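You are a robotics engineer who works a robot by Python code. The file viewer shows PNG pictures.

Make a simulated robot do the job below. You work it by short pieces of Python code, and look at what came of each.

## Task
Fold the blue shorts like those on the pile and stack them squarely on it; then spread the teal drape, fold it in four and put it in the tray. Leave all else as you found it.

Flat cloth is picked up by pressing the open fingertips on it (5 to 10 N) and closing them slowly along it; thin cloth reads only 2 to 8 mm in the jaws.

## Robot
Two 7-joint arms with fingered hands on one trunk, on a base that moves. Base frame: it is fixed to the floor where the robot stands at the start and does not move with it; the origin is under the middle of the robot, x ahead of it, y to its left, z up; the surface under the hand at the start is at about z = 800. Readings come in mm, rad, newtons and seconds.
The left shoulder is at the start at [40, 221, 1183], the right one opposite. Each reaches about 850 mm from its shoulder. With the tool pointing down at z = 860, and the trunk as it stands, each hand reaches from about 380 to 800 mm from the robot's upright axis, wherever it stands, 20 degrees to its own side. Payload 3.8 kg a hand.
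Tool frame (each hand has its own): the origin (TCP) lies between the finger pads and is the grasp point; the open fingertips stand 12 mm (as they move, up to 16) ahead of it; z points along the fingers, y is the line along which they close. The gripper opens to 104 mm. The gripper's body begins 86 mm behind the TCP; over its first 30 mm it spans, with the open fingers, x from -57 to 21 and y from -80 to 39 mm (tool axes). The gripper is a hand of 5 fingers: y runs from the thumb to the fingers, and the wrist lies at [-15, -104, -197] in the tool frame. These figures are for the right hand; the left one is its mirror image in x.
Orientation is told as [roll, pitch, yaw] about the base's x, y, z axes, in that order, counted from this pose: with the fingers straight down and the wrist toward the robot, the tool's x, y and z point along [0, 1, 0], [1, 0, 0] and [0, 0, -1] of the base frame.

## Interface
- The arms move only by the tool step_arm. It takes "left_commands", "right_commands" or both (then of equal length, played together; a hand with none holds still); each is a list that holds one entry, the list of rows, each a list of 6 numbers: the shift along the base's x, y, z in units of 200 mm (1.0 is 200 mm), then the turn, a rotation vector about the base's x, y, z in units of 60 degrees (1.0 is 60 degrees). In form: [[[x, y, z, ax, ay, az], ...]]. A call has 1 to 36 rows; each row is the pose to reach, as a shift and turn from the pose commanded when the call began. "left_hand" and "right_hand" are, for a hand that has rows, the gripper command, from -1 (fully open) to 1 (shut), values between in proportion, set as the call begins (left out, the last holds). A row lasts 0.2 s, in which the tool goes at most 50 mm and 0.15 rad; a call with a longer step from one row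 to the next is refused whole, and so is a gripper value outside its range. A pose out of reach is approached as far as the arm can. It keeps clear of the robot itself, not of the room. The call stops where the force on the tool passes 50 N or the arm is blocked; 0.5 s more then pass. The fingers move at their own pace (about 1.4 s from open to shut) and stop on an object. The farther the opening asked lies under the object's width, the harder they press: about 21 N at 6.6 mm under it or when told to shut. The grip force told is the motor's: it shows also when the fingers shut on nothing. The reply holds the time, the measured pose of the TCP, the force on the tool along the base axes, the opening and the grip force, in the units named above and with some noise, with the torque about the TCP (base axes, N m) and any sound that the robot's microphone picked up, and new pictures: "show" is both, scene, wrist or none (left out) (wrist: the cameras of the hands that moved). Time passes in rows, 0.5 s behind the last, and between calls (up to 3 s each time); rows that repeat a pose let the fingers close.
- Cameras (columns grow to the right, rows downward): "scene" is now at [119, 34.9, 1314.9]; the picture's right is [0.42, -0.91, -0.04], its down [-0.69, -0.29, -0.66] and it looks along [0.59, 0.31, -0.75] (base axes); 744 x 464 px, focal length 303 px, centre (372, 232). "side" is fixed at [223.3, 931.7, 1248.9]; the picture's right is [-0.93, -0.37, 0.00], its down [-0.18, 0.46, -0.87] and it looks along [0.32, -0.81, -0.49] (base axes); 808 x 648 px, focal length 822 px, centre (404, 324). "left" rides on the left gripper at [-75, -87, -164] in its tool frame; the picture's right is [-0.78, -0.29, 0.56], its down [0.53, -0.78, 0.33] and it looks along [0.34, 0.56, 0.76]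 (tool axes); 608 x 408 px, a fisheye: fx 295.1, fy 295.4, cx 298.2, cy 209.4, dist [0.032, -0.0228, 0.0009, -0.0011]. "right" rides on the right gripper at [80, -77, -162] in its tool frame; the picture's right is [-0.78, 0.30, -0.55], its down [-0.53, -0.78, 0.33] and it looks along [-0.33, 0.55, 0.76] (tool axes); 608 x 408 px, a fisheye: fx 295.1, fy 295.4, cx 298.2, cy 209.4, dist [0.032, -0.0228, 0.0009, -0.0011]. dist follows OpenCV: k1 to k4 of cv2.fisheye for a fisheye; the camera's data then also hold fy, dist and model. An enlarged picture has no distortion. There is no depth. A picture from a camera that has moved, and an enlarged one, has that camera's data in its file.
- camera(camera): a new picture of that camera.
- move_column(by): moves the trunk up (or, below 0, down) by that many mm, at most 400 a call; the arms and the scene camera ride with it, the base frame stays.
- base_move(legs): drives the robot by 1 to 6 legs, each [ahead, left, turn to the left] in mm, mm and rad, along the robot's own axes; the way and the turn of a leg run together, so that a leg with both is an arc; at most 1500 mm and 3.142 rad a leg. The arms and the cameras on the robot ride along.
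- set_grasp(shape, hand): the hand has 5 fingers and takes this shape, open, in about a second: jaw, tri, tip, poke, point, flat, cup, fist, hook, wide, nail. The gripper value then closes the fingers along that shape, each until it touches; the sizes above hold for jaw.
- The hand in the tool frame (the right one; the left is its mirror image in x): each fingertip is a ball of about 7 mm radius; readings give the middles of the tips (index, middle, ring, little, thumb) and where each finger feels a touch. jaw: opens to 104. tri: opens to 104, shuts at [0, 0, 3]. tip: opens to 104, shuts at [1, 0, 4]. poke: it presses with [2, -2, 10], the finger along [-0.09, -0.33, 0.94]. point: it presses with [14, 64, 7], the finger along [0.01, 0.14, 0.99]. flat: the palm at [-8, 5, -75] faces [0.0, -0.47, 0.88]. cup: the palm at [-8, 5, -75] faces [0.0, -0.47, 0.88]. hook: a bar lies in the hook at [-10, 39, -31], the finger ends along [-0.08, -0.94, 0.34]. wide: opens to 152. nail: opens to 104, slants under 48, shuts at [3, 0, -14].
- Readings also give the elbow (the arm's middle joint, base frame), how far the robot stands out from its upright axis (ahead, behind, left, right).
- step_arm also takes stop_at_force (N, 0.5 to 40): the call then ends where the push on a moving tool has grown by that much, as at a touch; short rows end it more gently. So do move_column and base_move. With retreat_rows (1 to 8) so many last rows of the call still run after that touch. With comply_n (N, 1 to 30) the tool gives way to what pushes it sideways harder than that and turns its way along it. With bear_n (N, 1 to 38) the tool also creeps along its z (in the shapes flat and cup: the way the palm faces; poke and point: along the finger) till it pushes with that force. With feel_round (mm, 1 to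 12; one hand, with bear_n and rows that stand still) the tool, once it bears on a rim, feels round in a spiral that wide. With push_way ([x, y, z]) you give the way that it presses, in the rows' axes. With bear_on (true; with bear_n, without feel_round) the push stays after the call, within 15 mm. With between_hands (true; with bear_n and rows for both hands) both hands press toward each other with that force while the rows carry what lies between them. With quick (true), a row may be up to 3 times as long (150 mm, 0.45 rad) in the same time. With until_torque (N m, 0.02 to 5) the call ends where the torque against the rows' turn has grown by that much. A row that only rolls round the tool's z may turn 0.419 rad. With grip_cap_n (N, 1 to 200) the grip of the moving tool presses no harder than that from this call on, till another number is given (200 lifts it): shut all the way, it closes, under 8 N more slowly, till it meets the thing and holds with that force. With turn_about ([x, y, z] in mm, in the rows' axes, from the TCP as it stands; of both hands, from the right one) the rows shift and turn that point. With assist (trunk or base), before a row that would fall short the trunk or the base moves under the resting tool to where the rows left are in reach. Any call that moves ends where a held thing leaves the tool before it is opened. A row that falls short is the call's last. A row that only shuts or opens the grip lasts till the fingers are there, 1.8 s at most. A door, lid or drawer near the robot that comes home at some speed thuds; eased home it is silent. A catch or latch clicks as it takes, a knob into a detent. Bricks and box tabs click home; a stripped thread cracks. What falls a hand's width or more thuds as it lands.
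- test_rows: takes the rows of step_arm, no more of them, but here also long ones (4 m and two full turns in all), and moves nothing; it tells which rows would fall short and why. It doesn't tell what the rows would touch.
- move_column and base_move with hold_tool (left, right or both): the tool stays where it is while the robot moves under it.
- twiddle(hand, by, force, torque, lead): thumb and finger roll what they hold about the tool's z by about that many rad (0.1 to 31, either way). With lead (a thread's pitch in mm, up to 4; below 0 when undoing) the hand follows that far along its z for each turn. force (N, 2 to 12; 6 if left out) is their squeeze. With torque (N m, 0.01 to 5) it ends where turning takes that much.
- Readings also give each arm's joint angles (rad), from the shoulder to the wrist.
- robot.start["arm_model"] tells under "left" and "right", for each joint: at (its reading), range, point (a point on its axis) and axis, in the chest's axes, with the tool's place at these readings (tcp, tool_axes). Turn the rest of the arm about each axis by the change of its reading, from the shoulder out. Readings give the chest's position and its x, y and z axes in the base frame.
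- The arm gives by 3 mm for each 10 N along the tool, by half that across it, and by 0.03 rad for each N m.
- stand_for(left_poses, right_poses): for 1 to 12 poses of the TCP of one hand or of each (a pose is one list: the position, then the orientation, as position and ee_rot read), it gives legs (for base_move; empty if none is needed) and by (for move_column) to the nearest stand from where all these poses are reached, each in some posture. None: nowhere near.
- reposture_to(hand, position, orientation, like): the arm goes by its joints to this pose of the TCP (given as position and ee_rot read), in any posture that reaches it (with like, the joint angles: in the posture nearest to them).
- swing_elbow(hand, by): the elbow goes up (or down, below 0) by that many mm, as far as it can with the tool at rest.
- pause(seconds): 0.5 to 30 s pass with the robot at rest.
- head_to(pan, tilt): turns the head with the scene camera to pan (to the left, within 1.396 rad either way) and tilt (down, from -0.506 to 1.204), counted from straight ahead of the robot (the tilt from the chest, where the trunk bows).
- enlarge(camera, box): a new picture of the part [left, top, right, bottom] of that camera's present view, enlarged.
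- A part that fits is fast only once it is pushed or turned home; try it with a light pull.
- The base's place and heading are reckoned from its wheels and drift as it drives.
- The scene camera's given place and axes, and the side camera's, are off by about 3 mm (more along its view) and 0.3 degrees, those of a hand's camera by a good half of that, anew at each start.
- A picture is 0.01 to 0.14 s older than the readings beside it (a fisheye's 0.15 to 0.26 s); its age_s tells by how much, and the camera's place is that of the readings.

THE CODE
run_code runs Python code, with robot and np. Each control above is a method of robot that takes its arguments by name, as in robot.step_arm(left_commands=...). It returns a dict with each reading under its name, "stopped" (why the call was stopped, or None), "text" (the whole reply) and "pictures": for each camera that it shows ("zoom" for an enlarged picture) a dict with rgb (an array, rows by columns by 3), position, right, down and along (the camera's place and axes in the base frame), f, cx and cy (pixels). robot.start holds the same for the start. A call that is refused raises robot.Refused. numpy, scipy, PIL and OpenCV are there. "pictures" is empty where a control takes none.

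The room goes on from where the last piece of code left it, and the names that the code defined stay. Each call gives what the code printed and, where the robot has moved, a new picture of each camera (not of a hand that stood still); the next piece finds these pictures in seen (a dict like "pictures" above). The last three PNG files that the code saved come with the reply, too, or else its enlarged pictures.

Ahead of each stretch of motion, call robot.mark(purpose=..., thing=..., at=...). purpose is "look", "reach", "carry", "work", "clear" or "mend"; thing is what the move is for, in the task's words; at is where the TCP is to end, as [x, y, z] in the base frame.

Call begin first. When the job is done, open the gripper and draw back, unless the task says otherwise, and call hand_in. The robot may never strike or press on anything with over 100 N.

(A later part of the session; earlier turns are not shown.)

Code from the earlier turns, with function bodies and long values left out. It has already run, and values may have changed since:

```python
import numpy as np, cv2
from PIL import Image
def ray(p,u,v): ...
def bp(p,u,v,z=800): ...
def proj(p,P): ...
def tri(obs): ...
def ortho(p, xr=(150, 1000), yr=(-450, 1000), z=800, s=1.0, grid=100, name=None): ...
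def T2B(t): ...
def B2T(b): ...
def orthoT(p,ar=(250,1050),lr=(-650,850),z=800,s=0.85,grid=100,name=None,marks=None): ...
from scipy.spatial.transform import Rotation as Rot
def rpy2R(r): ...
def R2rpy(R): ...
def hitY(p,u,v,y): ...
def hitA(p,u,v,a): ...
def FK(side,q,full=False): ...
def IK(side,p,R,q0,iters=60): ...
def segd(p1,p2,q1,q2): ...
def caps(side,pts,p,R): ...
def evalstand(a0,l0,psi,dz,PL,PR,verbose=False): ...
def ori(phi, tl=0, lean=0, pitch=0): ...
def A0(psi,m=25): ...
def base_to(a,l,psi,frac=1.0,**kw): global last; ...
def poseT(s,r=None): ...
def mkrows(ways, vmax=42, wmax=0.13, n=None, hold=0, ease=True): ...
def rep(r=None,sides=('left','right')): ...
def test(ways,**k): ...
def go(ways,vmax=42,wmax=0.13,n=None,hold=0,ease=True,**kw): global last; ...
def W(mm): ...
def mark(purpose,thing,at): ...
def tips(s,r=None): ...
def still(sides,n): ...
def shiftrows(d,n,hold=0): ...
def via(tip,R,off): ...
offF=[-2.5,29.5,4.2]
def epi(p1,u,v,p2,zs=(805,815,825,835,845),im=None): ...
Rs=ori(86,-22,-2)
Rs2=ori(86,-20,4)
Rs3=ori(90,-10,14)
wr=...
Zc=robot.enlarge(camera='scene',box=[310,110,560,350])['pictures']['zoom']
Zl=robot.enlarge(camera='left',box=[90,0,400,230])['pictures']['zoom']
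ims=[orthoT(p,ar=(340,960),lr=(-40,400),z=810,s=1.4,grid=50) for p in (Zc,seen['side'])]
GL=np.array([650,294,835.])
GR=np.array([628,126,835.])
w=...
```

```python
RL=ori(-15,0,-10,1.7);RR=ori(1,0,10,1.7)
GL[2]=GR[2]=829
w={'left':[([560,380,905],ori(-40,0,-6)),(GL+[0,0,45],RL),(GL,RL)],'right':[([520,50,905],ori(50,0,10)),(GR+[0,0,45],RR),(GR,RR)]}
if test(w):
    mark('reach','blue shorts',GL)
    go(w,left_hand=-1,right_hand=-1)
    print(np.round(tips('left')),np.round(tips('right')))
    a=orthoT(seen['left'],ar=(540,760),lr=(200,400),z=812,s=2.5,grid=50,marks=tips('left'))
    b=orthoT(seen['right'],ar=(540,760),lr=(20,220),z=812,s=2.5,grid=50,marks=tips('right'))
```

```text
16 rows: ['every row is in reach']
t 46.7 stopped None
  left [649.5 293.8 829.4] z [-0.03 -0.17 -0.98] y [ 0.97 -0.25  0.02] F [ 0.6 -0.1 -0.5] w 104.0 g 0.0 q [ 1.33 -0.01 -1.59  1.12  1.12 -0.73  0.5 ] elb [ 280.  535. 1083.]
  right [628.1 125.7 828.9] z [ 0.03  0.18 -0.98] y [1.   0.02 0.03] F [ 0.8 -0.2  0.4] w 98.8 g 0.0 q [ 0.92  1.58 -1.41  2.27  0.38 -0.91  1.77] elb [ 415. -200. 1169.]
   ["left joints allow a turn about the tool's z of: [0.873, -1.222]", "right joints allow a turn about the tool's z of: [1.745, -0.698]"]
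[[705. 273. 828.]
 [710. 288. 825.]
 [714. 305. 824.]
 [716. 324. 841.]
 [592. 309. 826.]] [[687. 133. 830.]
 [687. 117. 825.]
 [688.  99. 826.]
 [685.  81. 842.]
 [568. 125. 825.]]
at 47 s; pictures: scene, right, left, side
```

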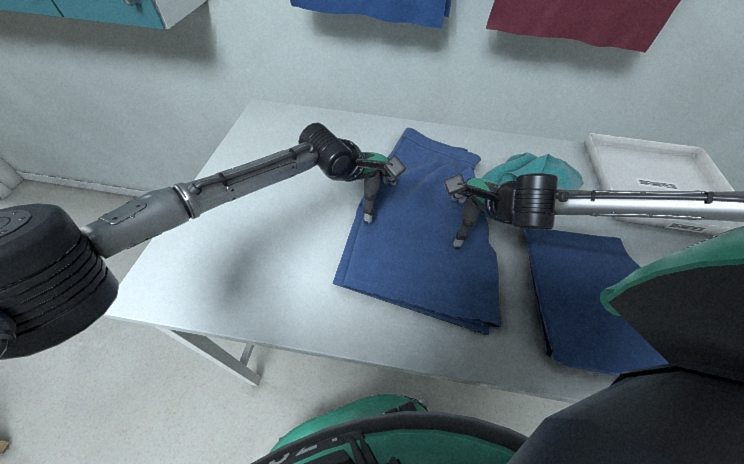

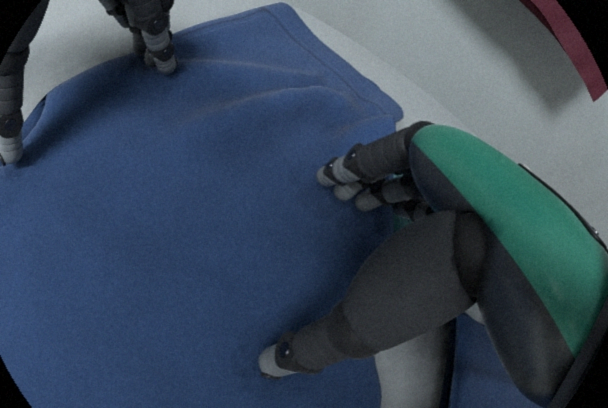

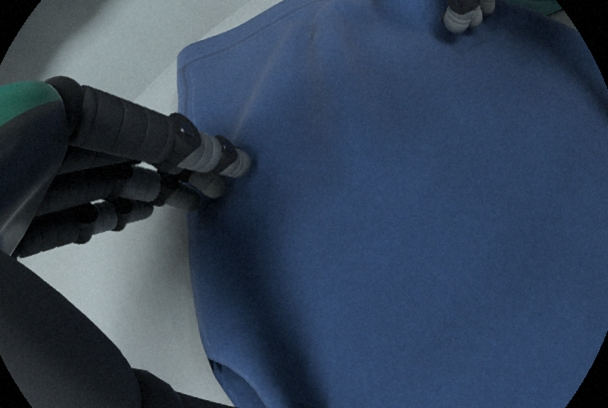

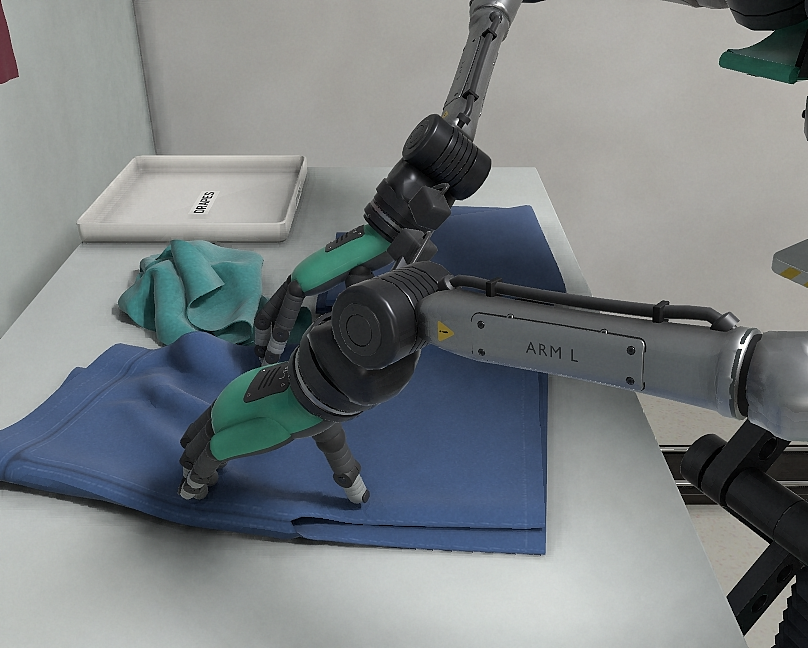

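```python
mark('work','blue shorts',[650,292,817])
last=robot.step_arm(left_commands=shiftrows([0,0,-6],2,5),right_commands=shiftrows([0,0,-6],2,5),bear_n=8);rep()
last=robot.step_arm(**still(('left','right'),2),left_hand=W(70),right_hand=W(70),bear_n=8);rep()
last=robot.step_arm(**still(('left','right'),2),left_hand=W(38),right_hand=W(38),bear_n=8);rep()
robot.enlarge(camera='side',box=[120,400,480,600]);
```

```text
t 48.7 stopped None
  left [650.4 292.7 816. ] z [-0.01 -0.17 -0.98] y [ 0.97 -0.25  0.03] F [0.6 1.6 7.5] w 99.0 g 0.2 q [ 1.3  -0.02 -1.6   1.08  1.09 -0.7   0.5 ] elb [ 278.  530. 1075.]
  right [628.3 127.8 816.4] z [ 0.03  0.18 -0.98] y [1.   0.02 0.03] F [ 1.2 -1.2  6.3] w 98.0 g 0.2 q [ 0.9   1.55 -1.42  2.24  0.34 -0.91  1.8 ] elb [ 420. -195. 1161.]
   ['left_mean force: [-0.27, 0.98, 6.51]', 'right_mean force: [1.41, -0.75, 6.1]', "left joints allow a turn about the tool's z of: [0.698, -1.047]", "right joints allow a turn about the tool's z of: [1.92, -0.698]"]
t 49.7 stopped None
  left [650.6 291.4 817.1] z [-0.01 -0.18 -0.98] y [ 0.97 -0.25  0.03] F [ 0.8 -0.7  9.7] w 77.2 g 21.5 q [ 1.3  -0.02 -1.6   1.08  1.1  -0.7   0.49] elb [ 279.  528. 1075.]
  right [628.4 128.3 817.1] z [ 0.03  0.18 -0.98] y [1.   0.02 0.04] F [ 0.6 -0.1  9.2] w 74.5 g 4.1 q [ 0.9   1.55 -1.42  2.23  0.34 -0.9   1.8 ] elb [ 420. -195. 1161.]
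   ['left_mean force: [1.11, 0.26, 8.05]', 'right_mean force: [0.83, -0.31, 8.99]', "left joints allow a turn about the tool's z of: [0.698, -1.047]", "right joints allow a turn about the tool's z of: [1.92, -0.698]"]
t 50.7 stopped None
  left [651.  290.9 817. ] z [-0.01 -0.18 -0.98] y [ 0.97 -0.25  0.04] F [ 1.6 -2.4  8.1] w 25.0 g 4.0 q [ 1.3  -0.02 -1.6   1.08  1.1  -0.69  0.5 ] elb [ 279.  530. 1075.]
  right [630.  128.6 817.1] z [ 0.04  0.18 -0.98] y [1.   0.02 0.04] F [3.4 1.5 6.1] w 29.5 g 6.5 q [ 0.91  1.55 -1.42  2.23  0.34 -0.9   1.8 ] elb [ 420. -195. 1161.]
   ['left_mean force: [2.48, -0.72, 8.29]', 'right_mean force: [1.93, 1.33, 7.26]', "left joints allow a turn about the tool's z of: [0.698, -1.047]", "right joints allow a turn about the tool's z of: [1.92, -0.698]"]
at 51 s; pictures: scene, right, left, side, 102_zoom.png
```

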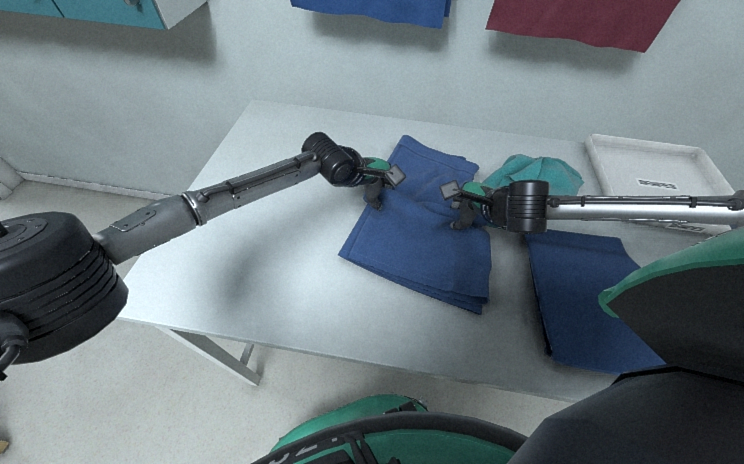

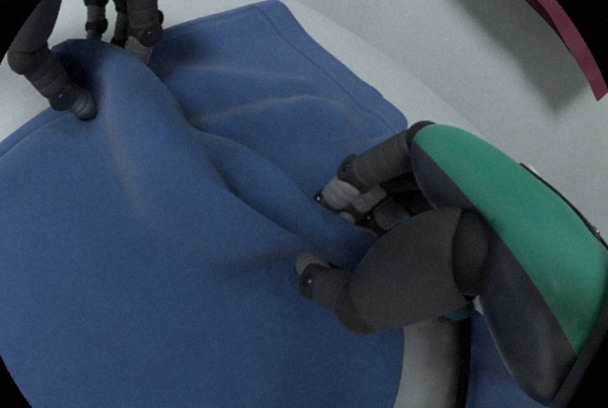

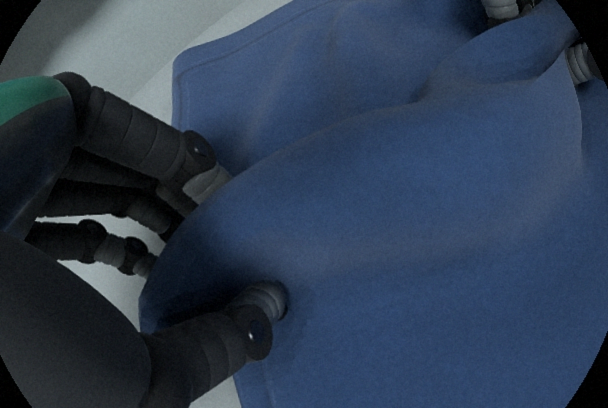

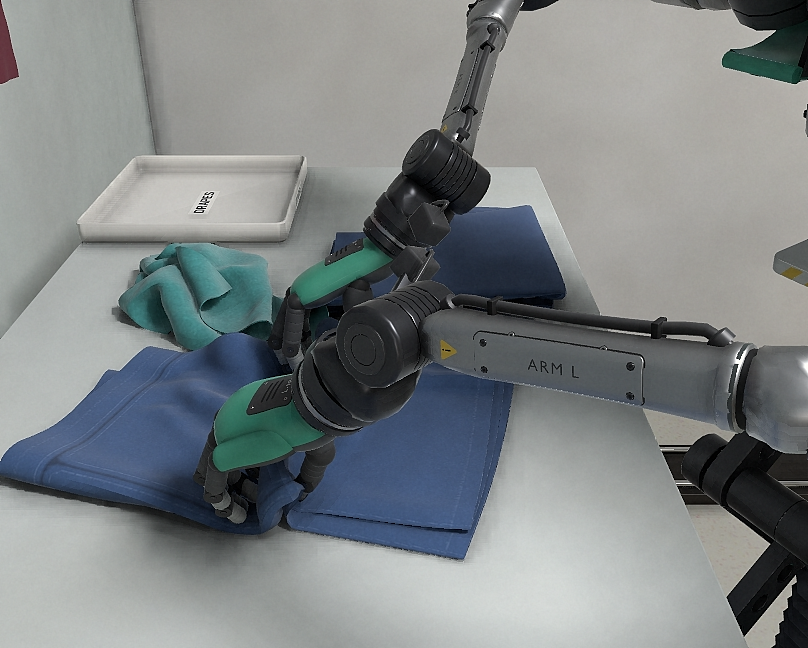

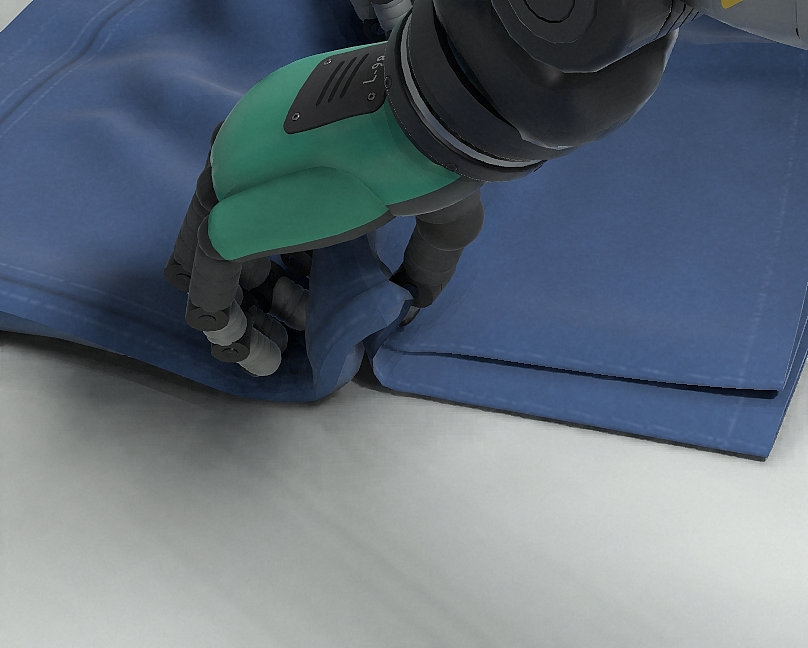

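```python
robot.enlarge(camera='right',box=[320,170,540,390]);
robot.enlarge(camera='scene',box=[420,140,600,290]);
robot.enlarge(camera='side',box=[160,240,380,400]);
```

```text
at 52 s; pictures: 104_zoom.png, 105_zoom.png, 106_zoom.png
```

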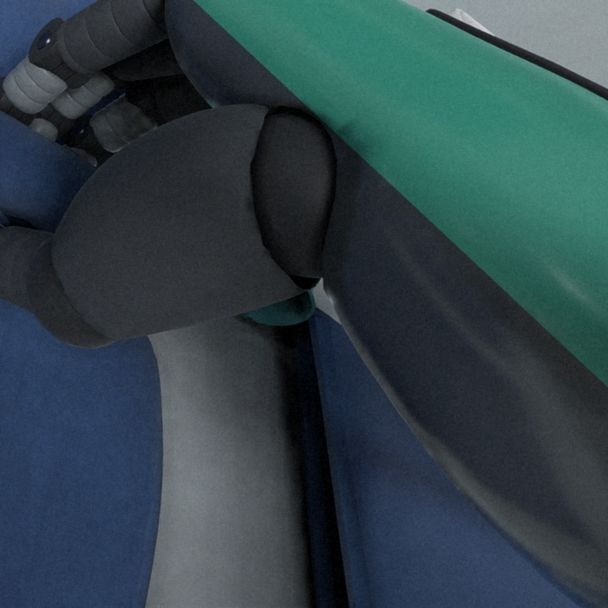

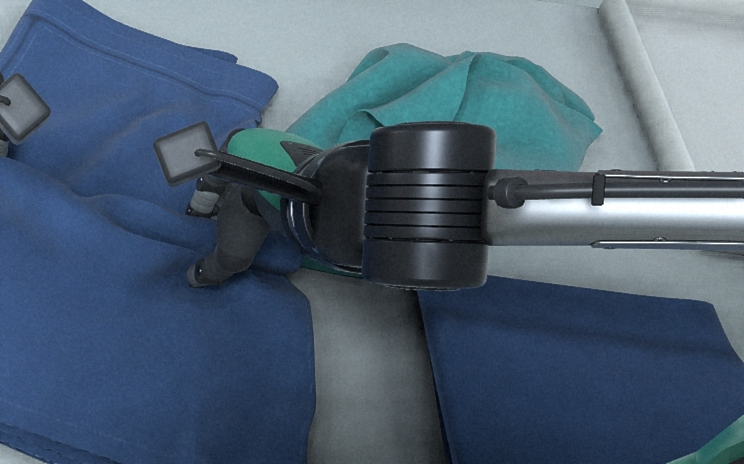

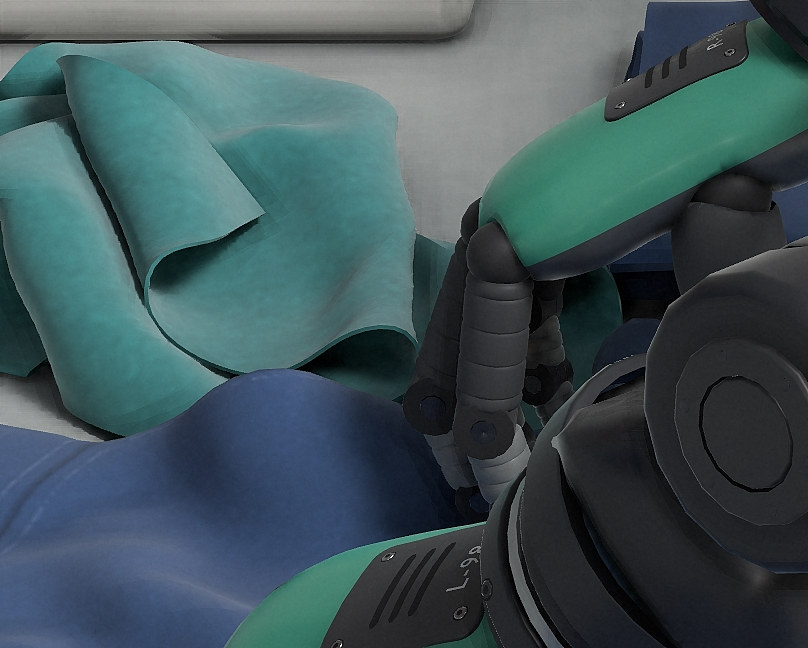

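```python
last=robot.step_arm(**still(('left','right'),3),left_hand=1,right_hand=1,bear_n=7);rep()
pL,RL=poseT('left');pR,RR=poseT('right')
mark('carry','blue shorts',pL+[0,0,90])
go({'left':[(pL+[0,0,90],RL)],'right':[(pR+[0,0,90],RR)]},vmax=20)
```

```text
t 53.0 stopped None
  left [650.1 291.1 817.2] z [-0.01 -0.18 -0.98] y [ 0.97 -0.25  0.03] F [ 1.3 -1.5  7.3] w 16.0 g 20.9 q [ 1.3  -0.02 -1.6   1.09  1.1  -0.7   0.5 ] elb [ 279.  530. 1075.]
  right [629.6 129.  817.5] z [ 0.03  0.18 -0.98] y [1.   0.02 0.04] F [2.8 1.7 8.4] w 14.0 g 21.2 q [ 0.9   1.55 -1.42  2.23  0.34 -0.9   1.8 ] elb [ 420. -195. 1161.]
   ['left_mean force: [1.55, -1.12, 7.37]', 'right_mean force: [1.86, 2.03, 6.83]', "left joints allow a turn about the tool's z of: [0.698, -1.047]", "right joints allow a turn about the tool's z of: [1.92, -0.698]"]
t 54.8 stopped None
  left [650.1 292.5 902.3] z [-0.02 -0.18 -0.98] y [ 0.97 -0.25  0.02] F [ 0.4 -0.9 -1.1] w 8.5 g 21.4 q [ 1.43  0.03 -1.52  1.23  1.16 -0.85  0.55] elb [ 283.  549. 1114.]
  right [628.4 127.7 902.2] z [ 0.02  0.18 -0.98] y [1.   0.02 0.03] F [ 0.9  0.4 -1.1] w 8.2 g 20.8 q [ 1.    1.69 -1.27  2.38  0.65 -0.99  1.61] elb [ 396. -211. 1195.]
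   ["left joints allow a turn about the tool's z of: [0.873, -1.222]", "right joints allow a turn about the tool's z of: [1.745, -0.698]"]
at 55 s; pictures: scene, right, left, side
```

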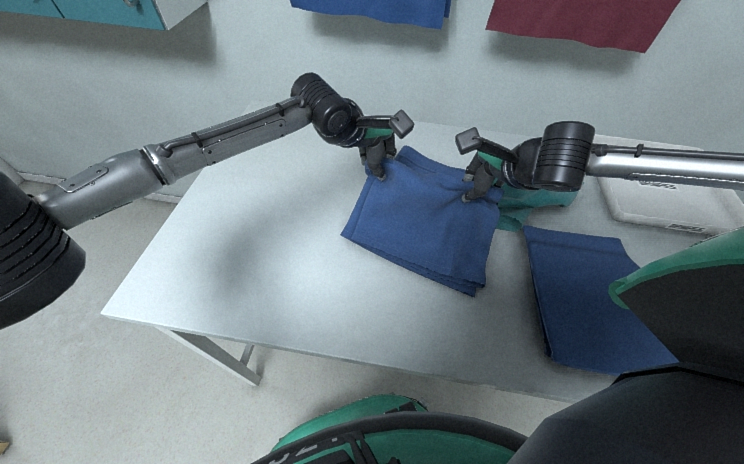

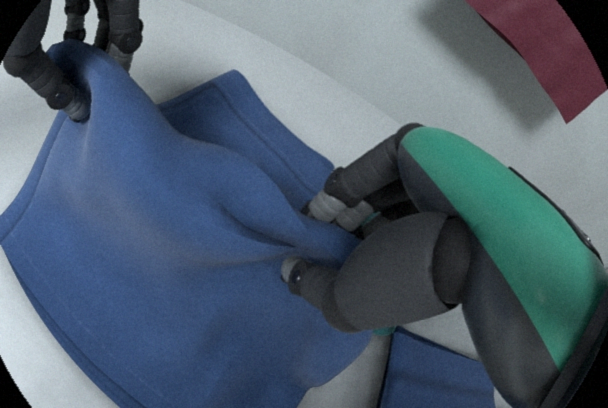

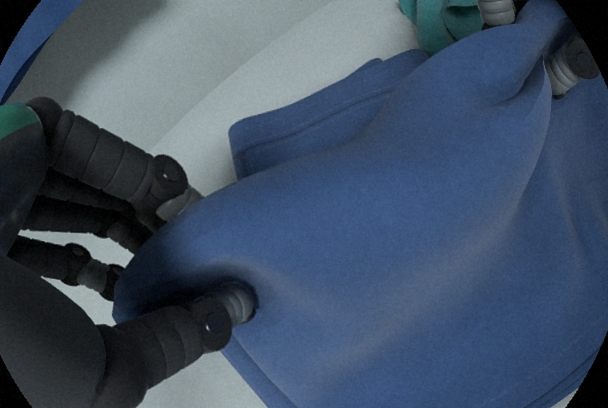

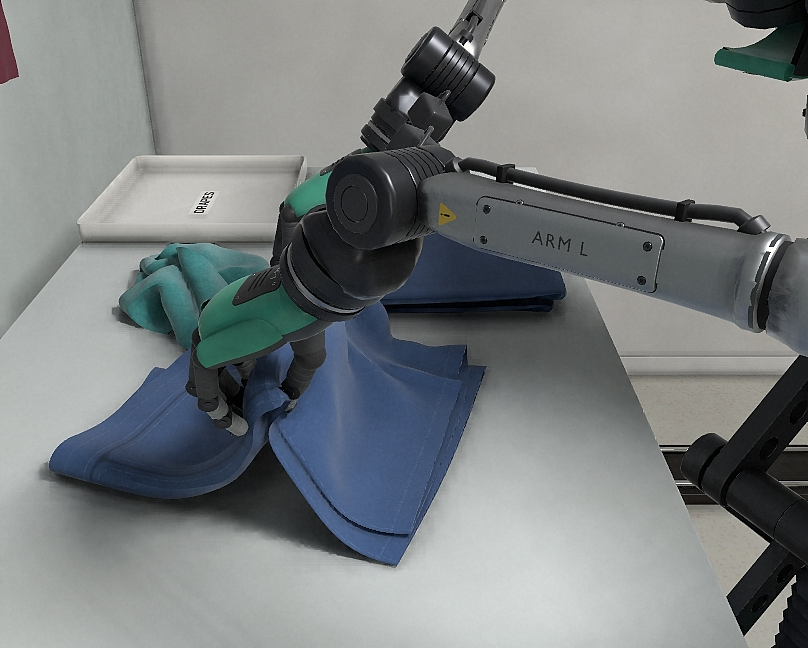

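```python
pL,RL=poseT('left');pR,RR=poseT('right')
c0=(pL+pR)/2;d0=pL-pR;yaw0=np.degrees(np.arctan2(-d0[0],d0[1]));print(c0,d0,yaw0)
E=lambda ax,d:Rot.from_euler(ax,d,degrees=True).as_matrix()
Rp0=E('z',yaw0)
rel={'left':(Rp0.T@(pL-c0),Rp0.T@RL),'right':(Rp0.T@(pR-c0),Rp0.T@RR)}
def pair(lst):
    w={'left':[],'right':[]}
    for c,yaw,pitch in lst:
        Rp=E('z',yaw)@E('y',-pitch)
        for s in w:w[s].append((np.array(c,float)+Rp@rel[s][0],Rp@rel[s][1]))
    return w
w=pair([([650,220,990],-4,5),([680,245,1095],8,15)])
if test(w,vmax=30):
    mark('carry','blue shorts',w['left'][-1][0])
    go(w,vmax=30)
```

```text
[639.29384712 210.11336709 902.25      ] [2.16945684e+01 1.64861838e+02 1.00000000e-01] -7.496616459176545
8 rows: ['every row is in reach']
t 57.3 stopped None
  left [ 668.3  327.  1094.4] z [ 0.27 -0.14 -0.95] y [0.96 0.01 0.28] F [ 0.7 -0.7 -0.9] w 6.8 g 20.5 q [ 1.69  0.15 -1.39  1.5   0.93 -1.04  0.98] elb [ 272.  585. 1193.]
  right [ 691.5  163.1 1095.3] z [ 0.23  0.22 -0.95] y [0.92 0.27 0.28] F [-0.2 -0.6 -0.9] w 7.5 g 20.7 q [ 1.22  1.66 -0.91  2.28  1.05 -1.03  1.06] elb [ 400. -209. 1201.]
   ["left joints allow a turn about the tool's z of: [1.571, -1.396]", "right joints allow a turn about the tool's z of: [2.094, -3.665]"]
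at 57 s; pictures: scene, right, left, side
```

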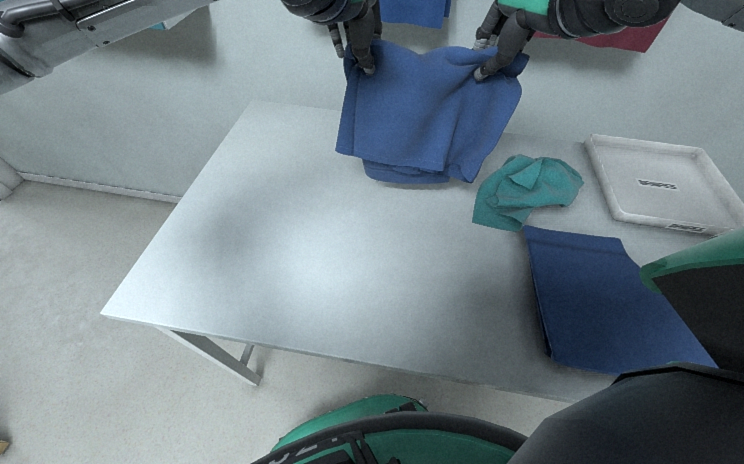

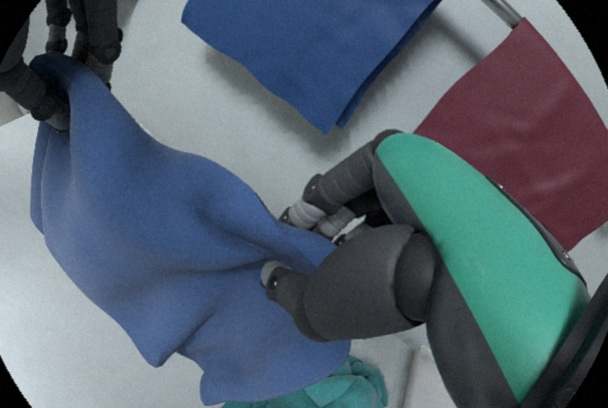

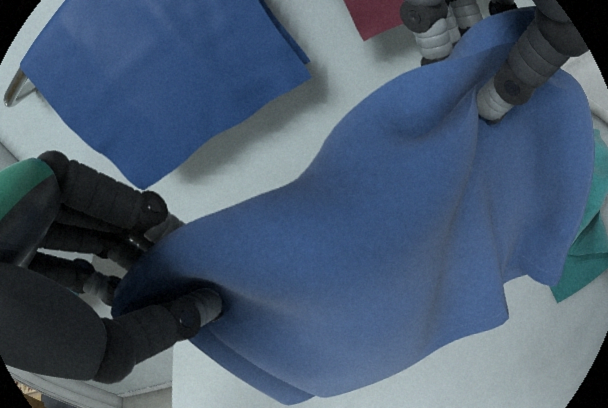

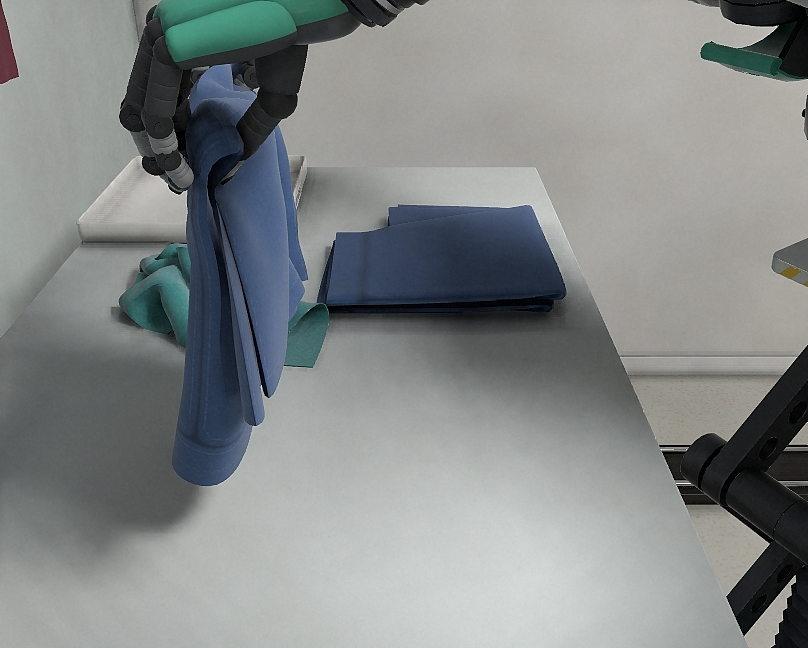

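```python
Zc=robot.enlarge(camera='scene',box=[310,20,560,230])['pictures']['zoom']
for nm,o in {'hem inner low':[(seen['side'],256,425),(seen['scene'],336,152),(seen['left'],290,404)],'waist fold':[(seen['side'],207,485),(seen['scene'],366,177)],'hem outer':[(seen['side'],305,280),(seen['scene'],470,182),(seen['right'],203,402)]}.items():
    X,e=tri(o);print(nm,np.round(B2T(X)),e)
for nm,(u,v) in {'pile far left':(524,226),'pile near left':(551,355),'pile far right':(619,238)}.items(): print(nm,np.round(B2T(bp(seen['scene'],u,v,823))))
```

```text
hem inner low [644. 374. 944.] [2.8, 4.4, 4.4]
waist fold [689. 327. 853.] [5.8, 5.8]
hem outer [641. 131. 923.] [2.8, 2.8, 4.7]
pile far left [641.  -9. 823.]
pile near left [388. -22. 823.]
pile far right [ 649. -197.  823.]
at 60 s; pictures: 113_zoom.png
```

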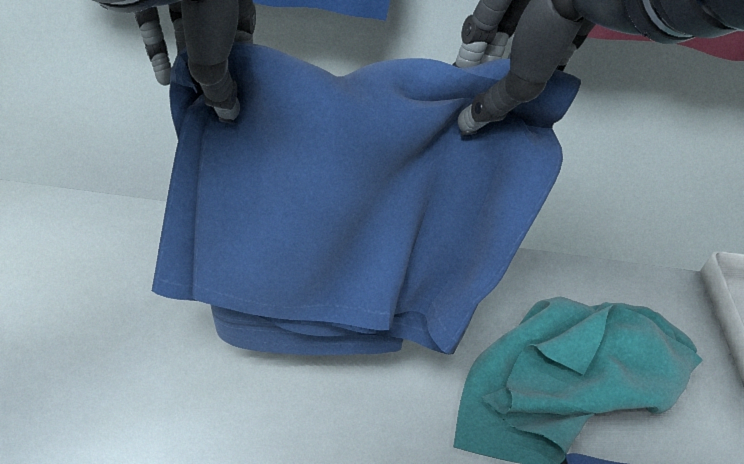

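```python
mark('carry','blue shorts',[490,-185,1095])
r=base_to(-50,0,0);rep()
Sc=r['pictures']['scene']
orthoT(Sc,ar=(300,800),lr=(-400,150),z=823,s=1.5,grid=50,name='o.png');
```

```text
leg [-204.6   -167.857   -0.526] stopped None -> base T [-54.   1.] -1.1
t 62.9 stopped None
  left [ 490.5 -195.5 1093.9] z [ 0.17 -0.27 -0.95] y [ 0.83 -0.49  0.28] F [ 0.  -1.3 -1.3] w 6.5 g 20.7 q [ 1.68  0.15 -1.39  1.5   0.93 -1.04  0.99] elb [ 283.  230. 1192.]
  right [ 425.6 -348.3 1094.5] z [ 0.31  0.06 -0.95] y [ 0.93 -0.24  0.28] F [-0.2 -0.5 -0.8] w 7.2 g 20.9 q [ 1.22  1.66 -0.91  2.27  1.05 -1.03  1.05] elb [ -17. -516. 1201.]
at 63 s; pictures: scene, right, left, side, o.png
```

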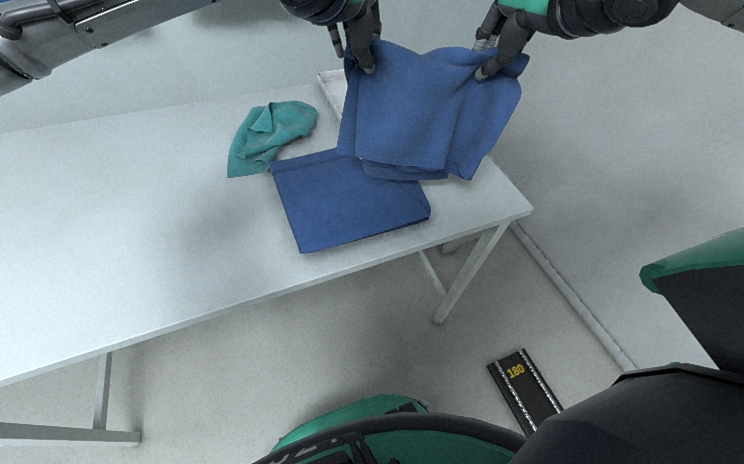

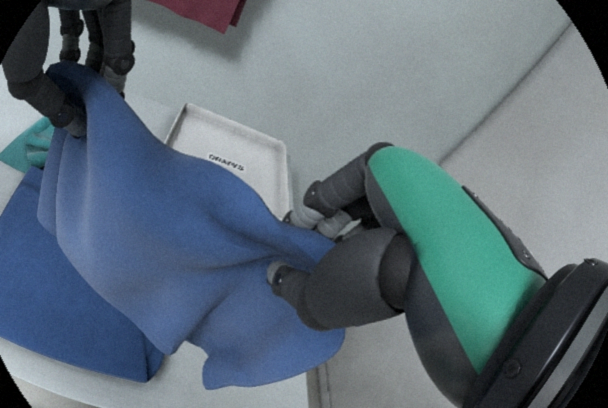

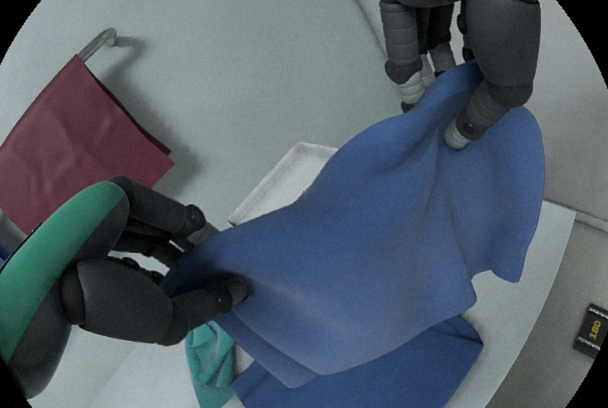

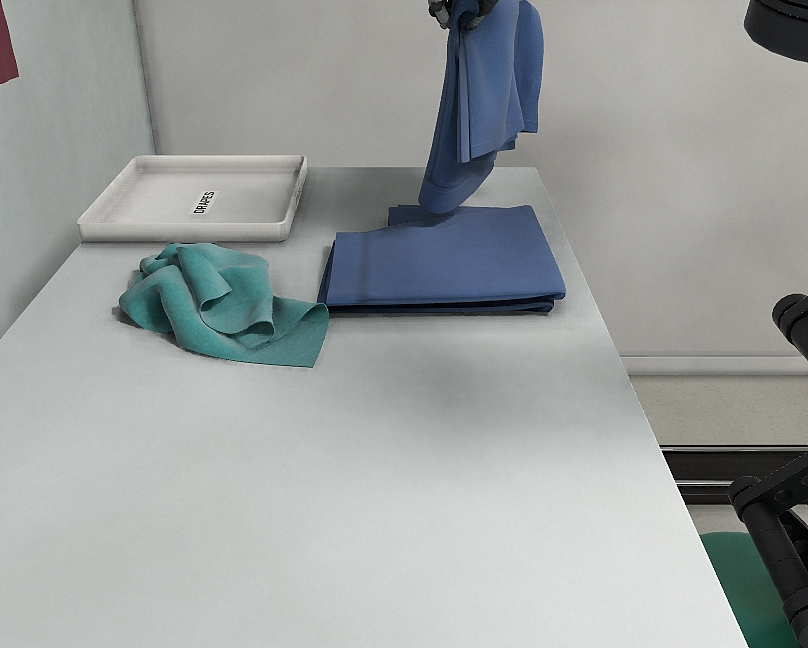

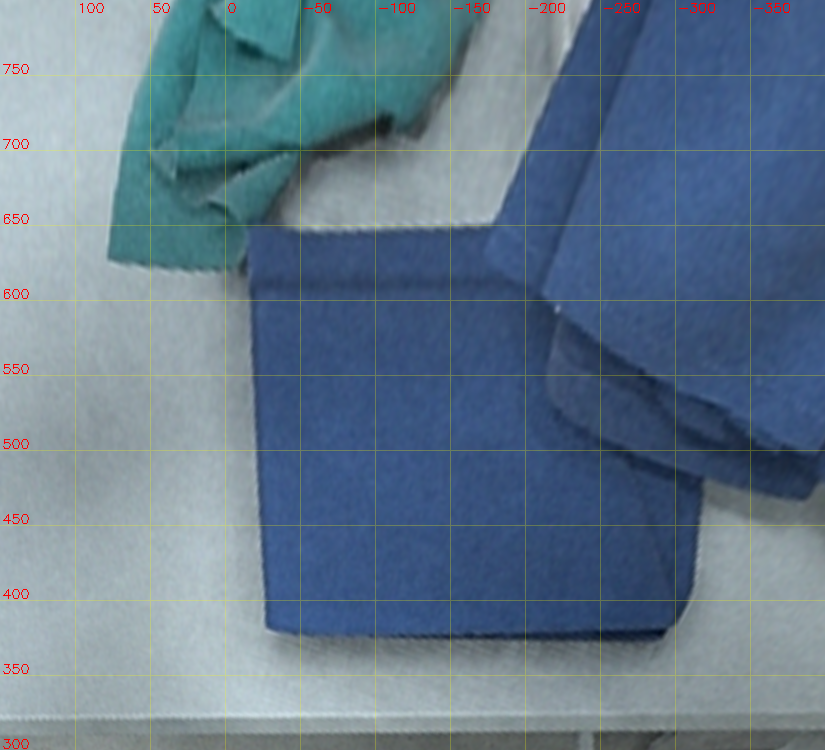

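```python
rel={s:(rel[s][0]*(174/166.3),rel[s][1]) for s in rel}
w=pair([([670,-128,1092],3,20)])
if test(w,vmax=25):
    mark('carry','blue shorts',w['left'][-1][0])
    go(w,vmax=25)
Sc=robot.camera(camera='scene')['pictures']['scene']
Zc=robot.enlarge(camera='scene',box=[230,20,450,260])['pictures']['zoom']
```

```text
13 rows: ['every row is in reach']
t 67.6 stopped None
  left [ 664.7  -42.3 1091.8] z [ 0.35 -0.16 -0.92] y [ 0.93 -0.07  0.36] F [ 0.3 -3.9 -0.8] w 5.2 g 20.8 q [ 1.67  0.24 -1.4   1.15  0.74 -0.98  1.05] elb [ 281.  254. 1187.]
  right [ 673.8 -212.9 1092.1] z [ 0.32  0.2  -0.93] y [0.91 0.2  0.36] F [-0.7  2.4 -0.5] w 7.2 g 20.8 q [ 1.43  0.67 -0.98  1.22  1.13 -0.88  0.24] elb [ 220. -390. 1140.]
   ["left joints allow a turn about the tool's z of: [1.222, -1.047]", "right joints allow a turn about the tool's z of: [1.745, -0.873]"]
at 68 s; pictures: scene, right, left, side, 119_zoom.png
```

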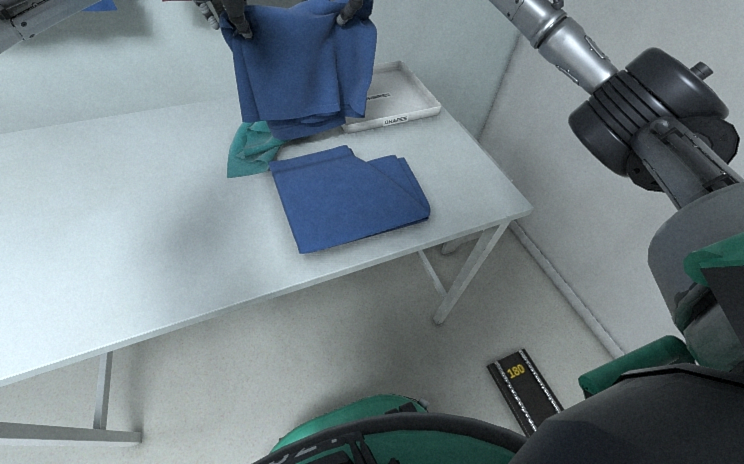

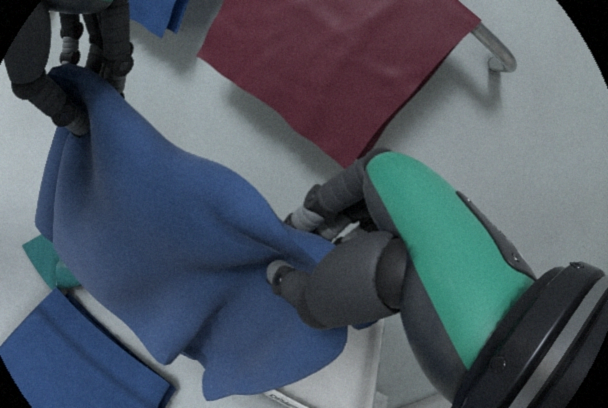

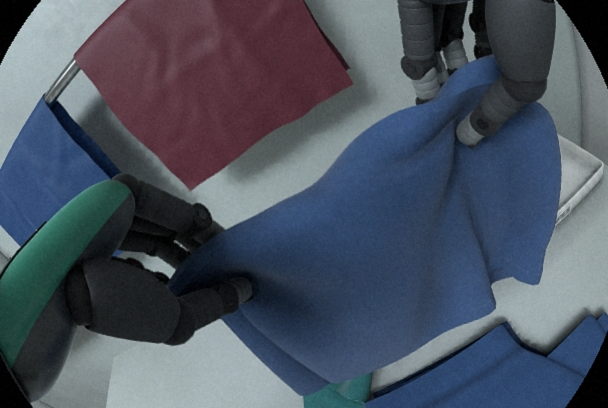

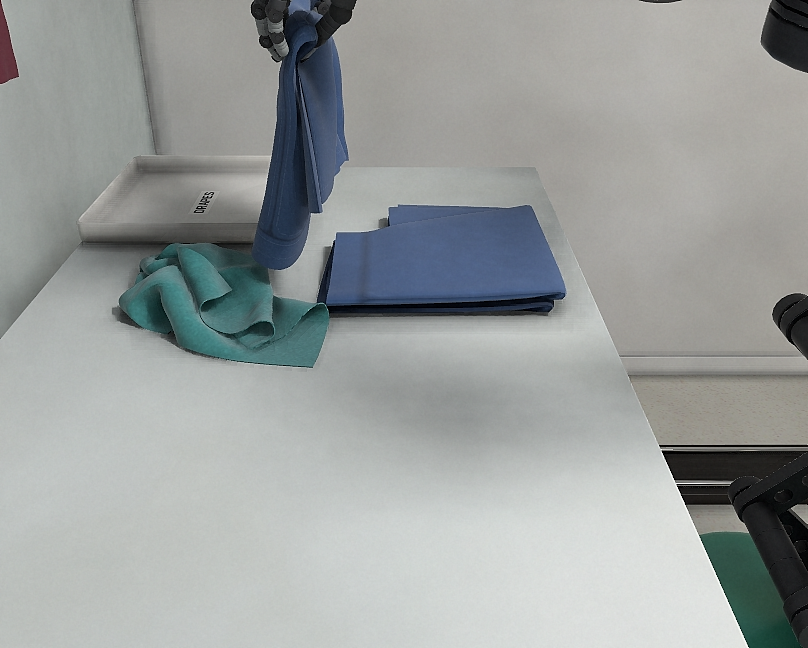

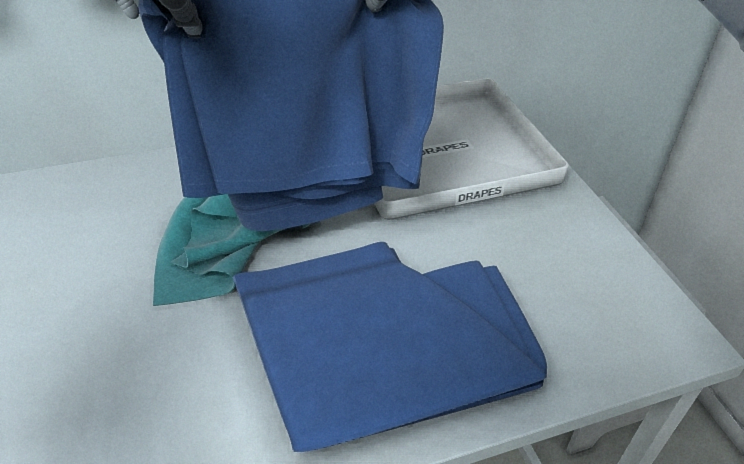

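```python
def face(p,a=680,lr=(-330,50),zr=(820,1160),s=2,name=None):
    zs=np.arange(zr[1],zr[0],-1/s);ys=np.arange(lr[1],lr[0],-1/s);Z,Y=np.meshgrid(zs,ys,indexing='ij')
    u,v=proj(p,T2B(np.stack([np.full_like(Z,a),Y,Z],-1)))
    im=cv2.remap(np.ascontiguousarray(p['rgb']),u.astype(np.float32),v.astype(np.float32),cv2.INTER_CUBIC);ov=im.copy()
    for g in range(int(np.ceil(zr[0]/50))*50,zr[1],50):
        r=int((zr[1]-g)*s);cv2.line(ov,(0,r),(im.shape[1],r),(255,255,0),1)
        for q in(im,ov):cv2.putText(q,str(g),(2,r-2),0,0.45,(255,0,0),1)
    for g in range(int(np.ceil(lr[0]/50))*50,lr[1],50):
        c=int((lr[1]-g)*s);cv2.line(ov,(c,0),(c,im.shape[0]),(255,255,0),1)
        for q in(im,ov):cv2.putText(q,str(g),(c+2,12),0,0.45,(255,0,0),1)
    im=cv2.addWeighted(im,0.75,ov,0.25,0)
    if name:Image.fromarray(im).save(name)
    return im
Image.fromarray(np.hstack([face(Sc,655,s=1.6),face(Sc,680,s=1.6)])).save('f.png')
Zs=robot.enlarge(camera='side',box=[180,0,440,300])['pictures']['zoom'];Image.fromarray(Zs['rgb']).save('zs.png')
for u,v in [(255,255),(278,269),(300,258),(318,212),(347,160)]:
    o,d=ray(seen['side'],u,v);o=B2T(o);d=B2T(d);print((u,v),[np.round(o+d*(l-o[1])/d[1]) for l in(-10,-50,-250)])
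```

```text
(255, 255) [array([708., -10., 885.]), array([716., -50., 866.]), array([ 755., -250.,  775.])]
(278, 269) [array([685., -10., 868.]), array([692., -50., 849.]), array([ 725., -250.,  753.])]
(300, 258) [array([661., -10., 881.]), array([666., -50., 863.]), array([ 694., -250.,  770.])]
(318, 212) [array([639., -10., 933.]), array([643., -50., 917.]), array([ 665., -250.,  838.])]
(347, 160) [array([607., -10., 989.]), array([610., -50., 975.]), array([ 624., -250.,  910.])]
at 68 s; pictures: f.png, zs.png
```

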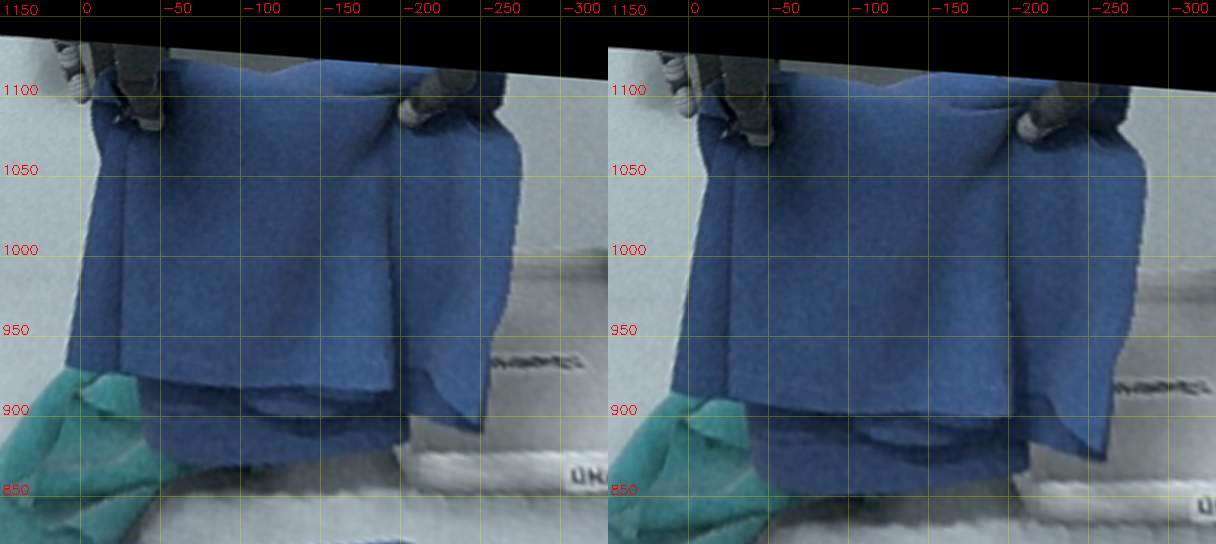

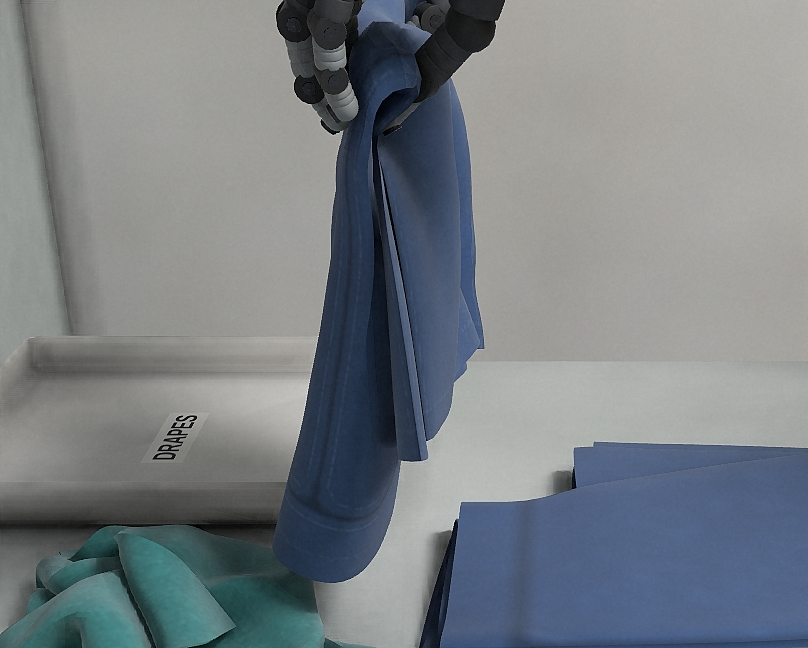

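```python
rel={s:(rel[s][0]*(169/174),rel[s][1]) for s in rel}
w=pair([([668,-134,1066],2,25),([640,-137,1030],2,32),([598,-139,993],2,38)])
w2=pair([([668,-134,1066],2,25),([640,-137,1030],2,32),([598,-139,993],2,38),([540,-142,947],1.5,42),([475,-144,898],1,45),([420,-145,856],1,45)])
if test(w2,vmax=18):
    mark('carry','blue shorts',w2['left'][-1][0])
    go(w,vmax=16)
    robot.enlarge(camera='side',box=[180,80,480,340]);
```

```text
23 rows: ['every row is in reach']
t 70.8 stopped None
  left [594.4 -54.7 993.6] z [ 0.62 -0.15 -0.77] y [ 0.77 -0.09  0.63] F [ 0.5 -3.5  0.7] w 5.2 g 21.1 q [ 1.42  0.4  -1.56  1.61 -0.02 -1.06  1.59] elb [ 262.  299. 1113.]
  right [ 601.1 -225.2  993.3] z [ 0.6   0.21 -0.77] y [0.75 0.17 0.64] F [-1.5  1.4  1. ] w 7.0 g 21.8 q [ 0.82  0.95 -0.79  1.75  0.43 -0.44  0.77] elb [ 116. -452. 1058.]
   ["left joints allow a turn about the tool's z of: [3.142, -2.443]", "right joints allow a turn about the tool's z of: [3.665, -0.175]"]
at 71 s; pictures: scene, right, left, side, 124_zoom.png
```

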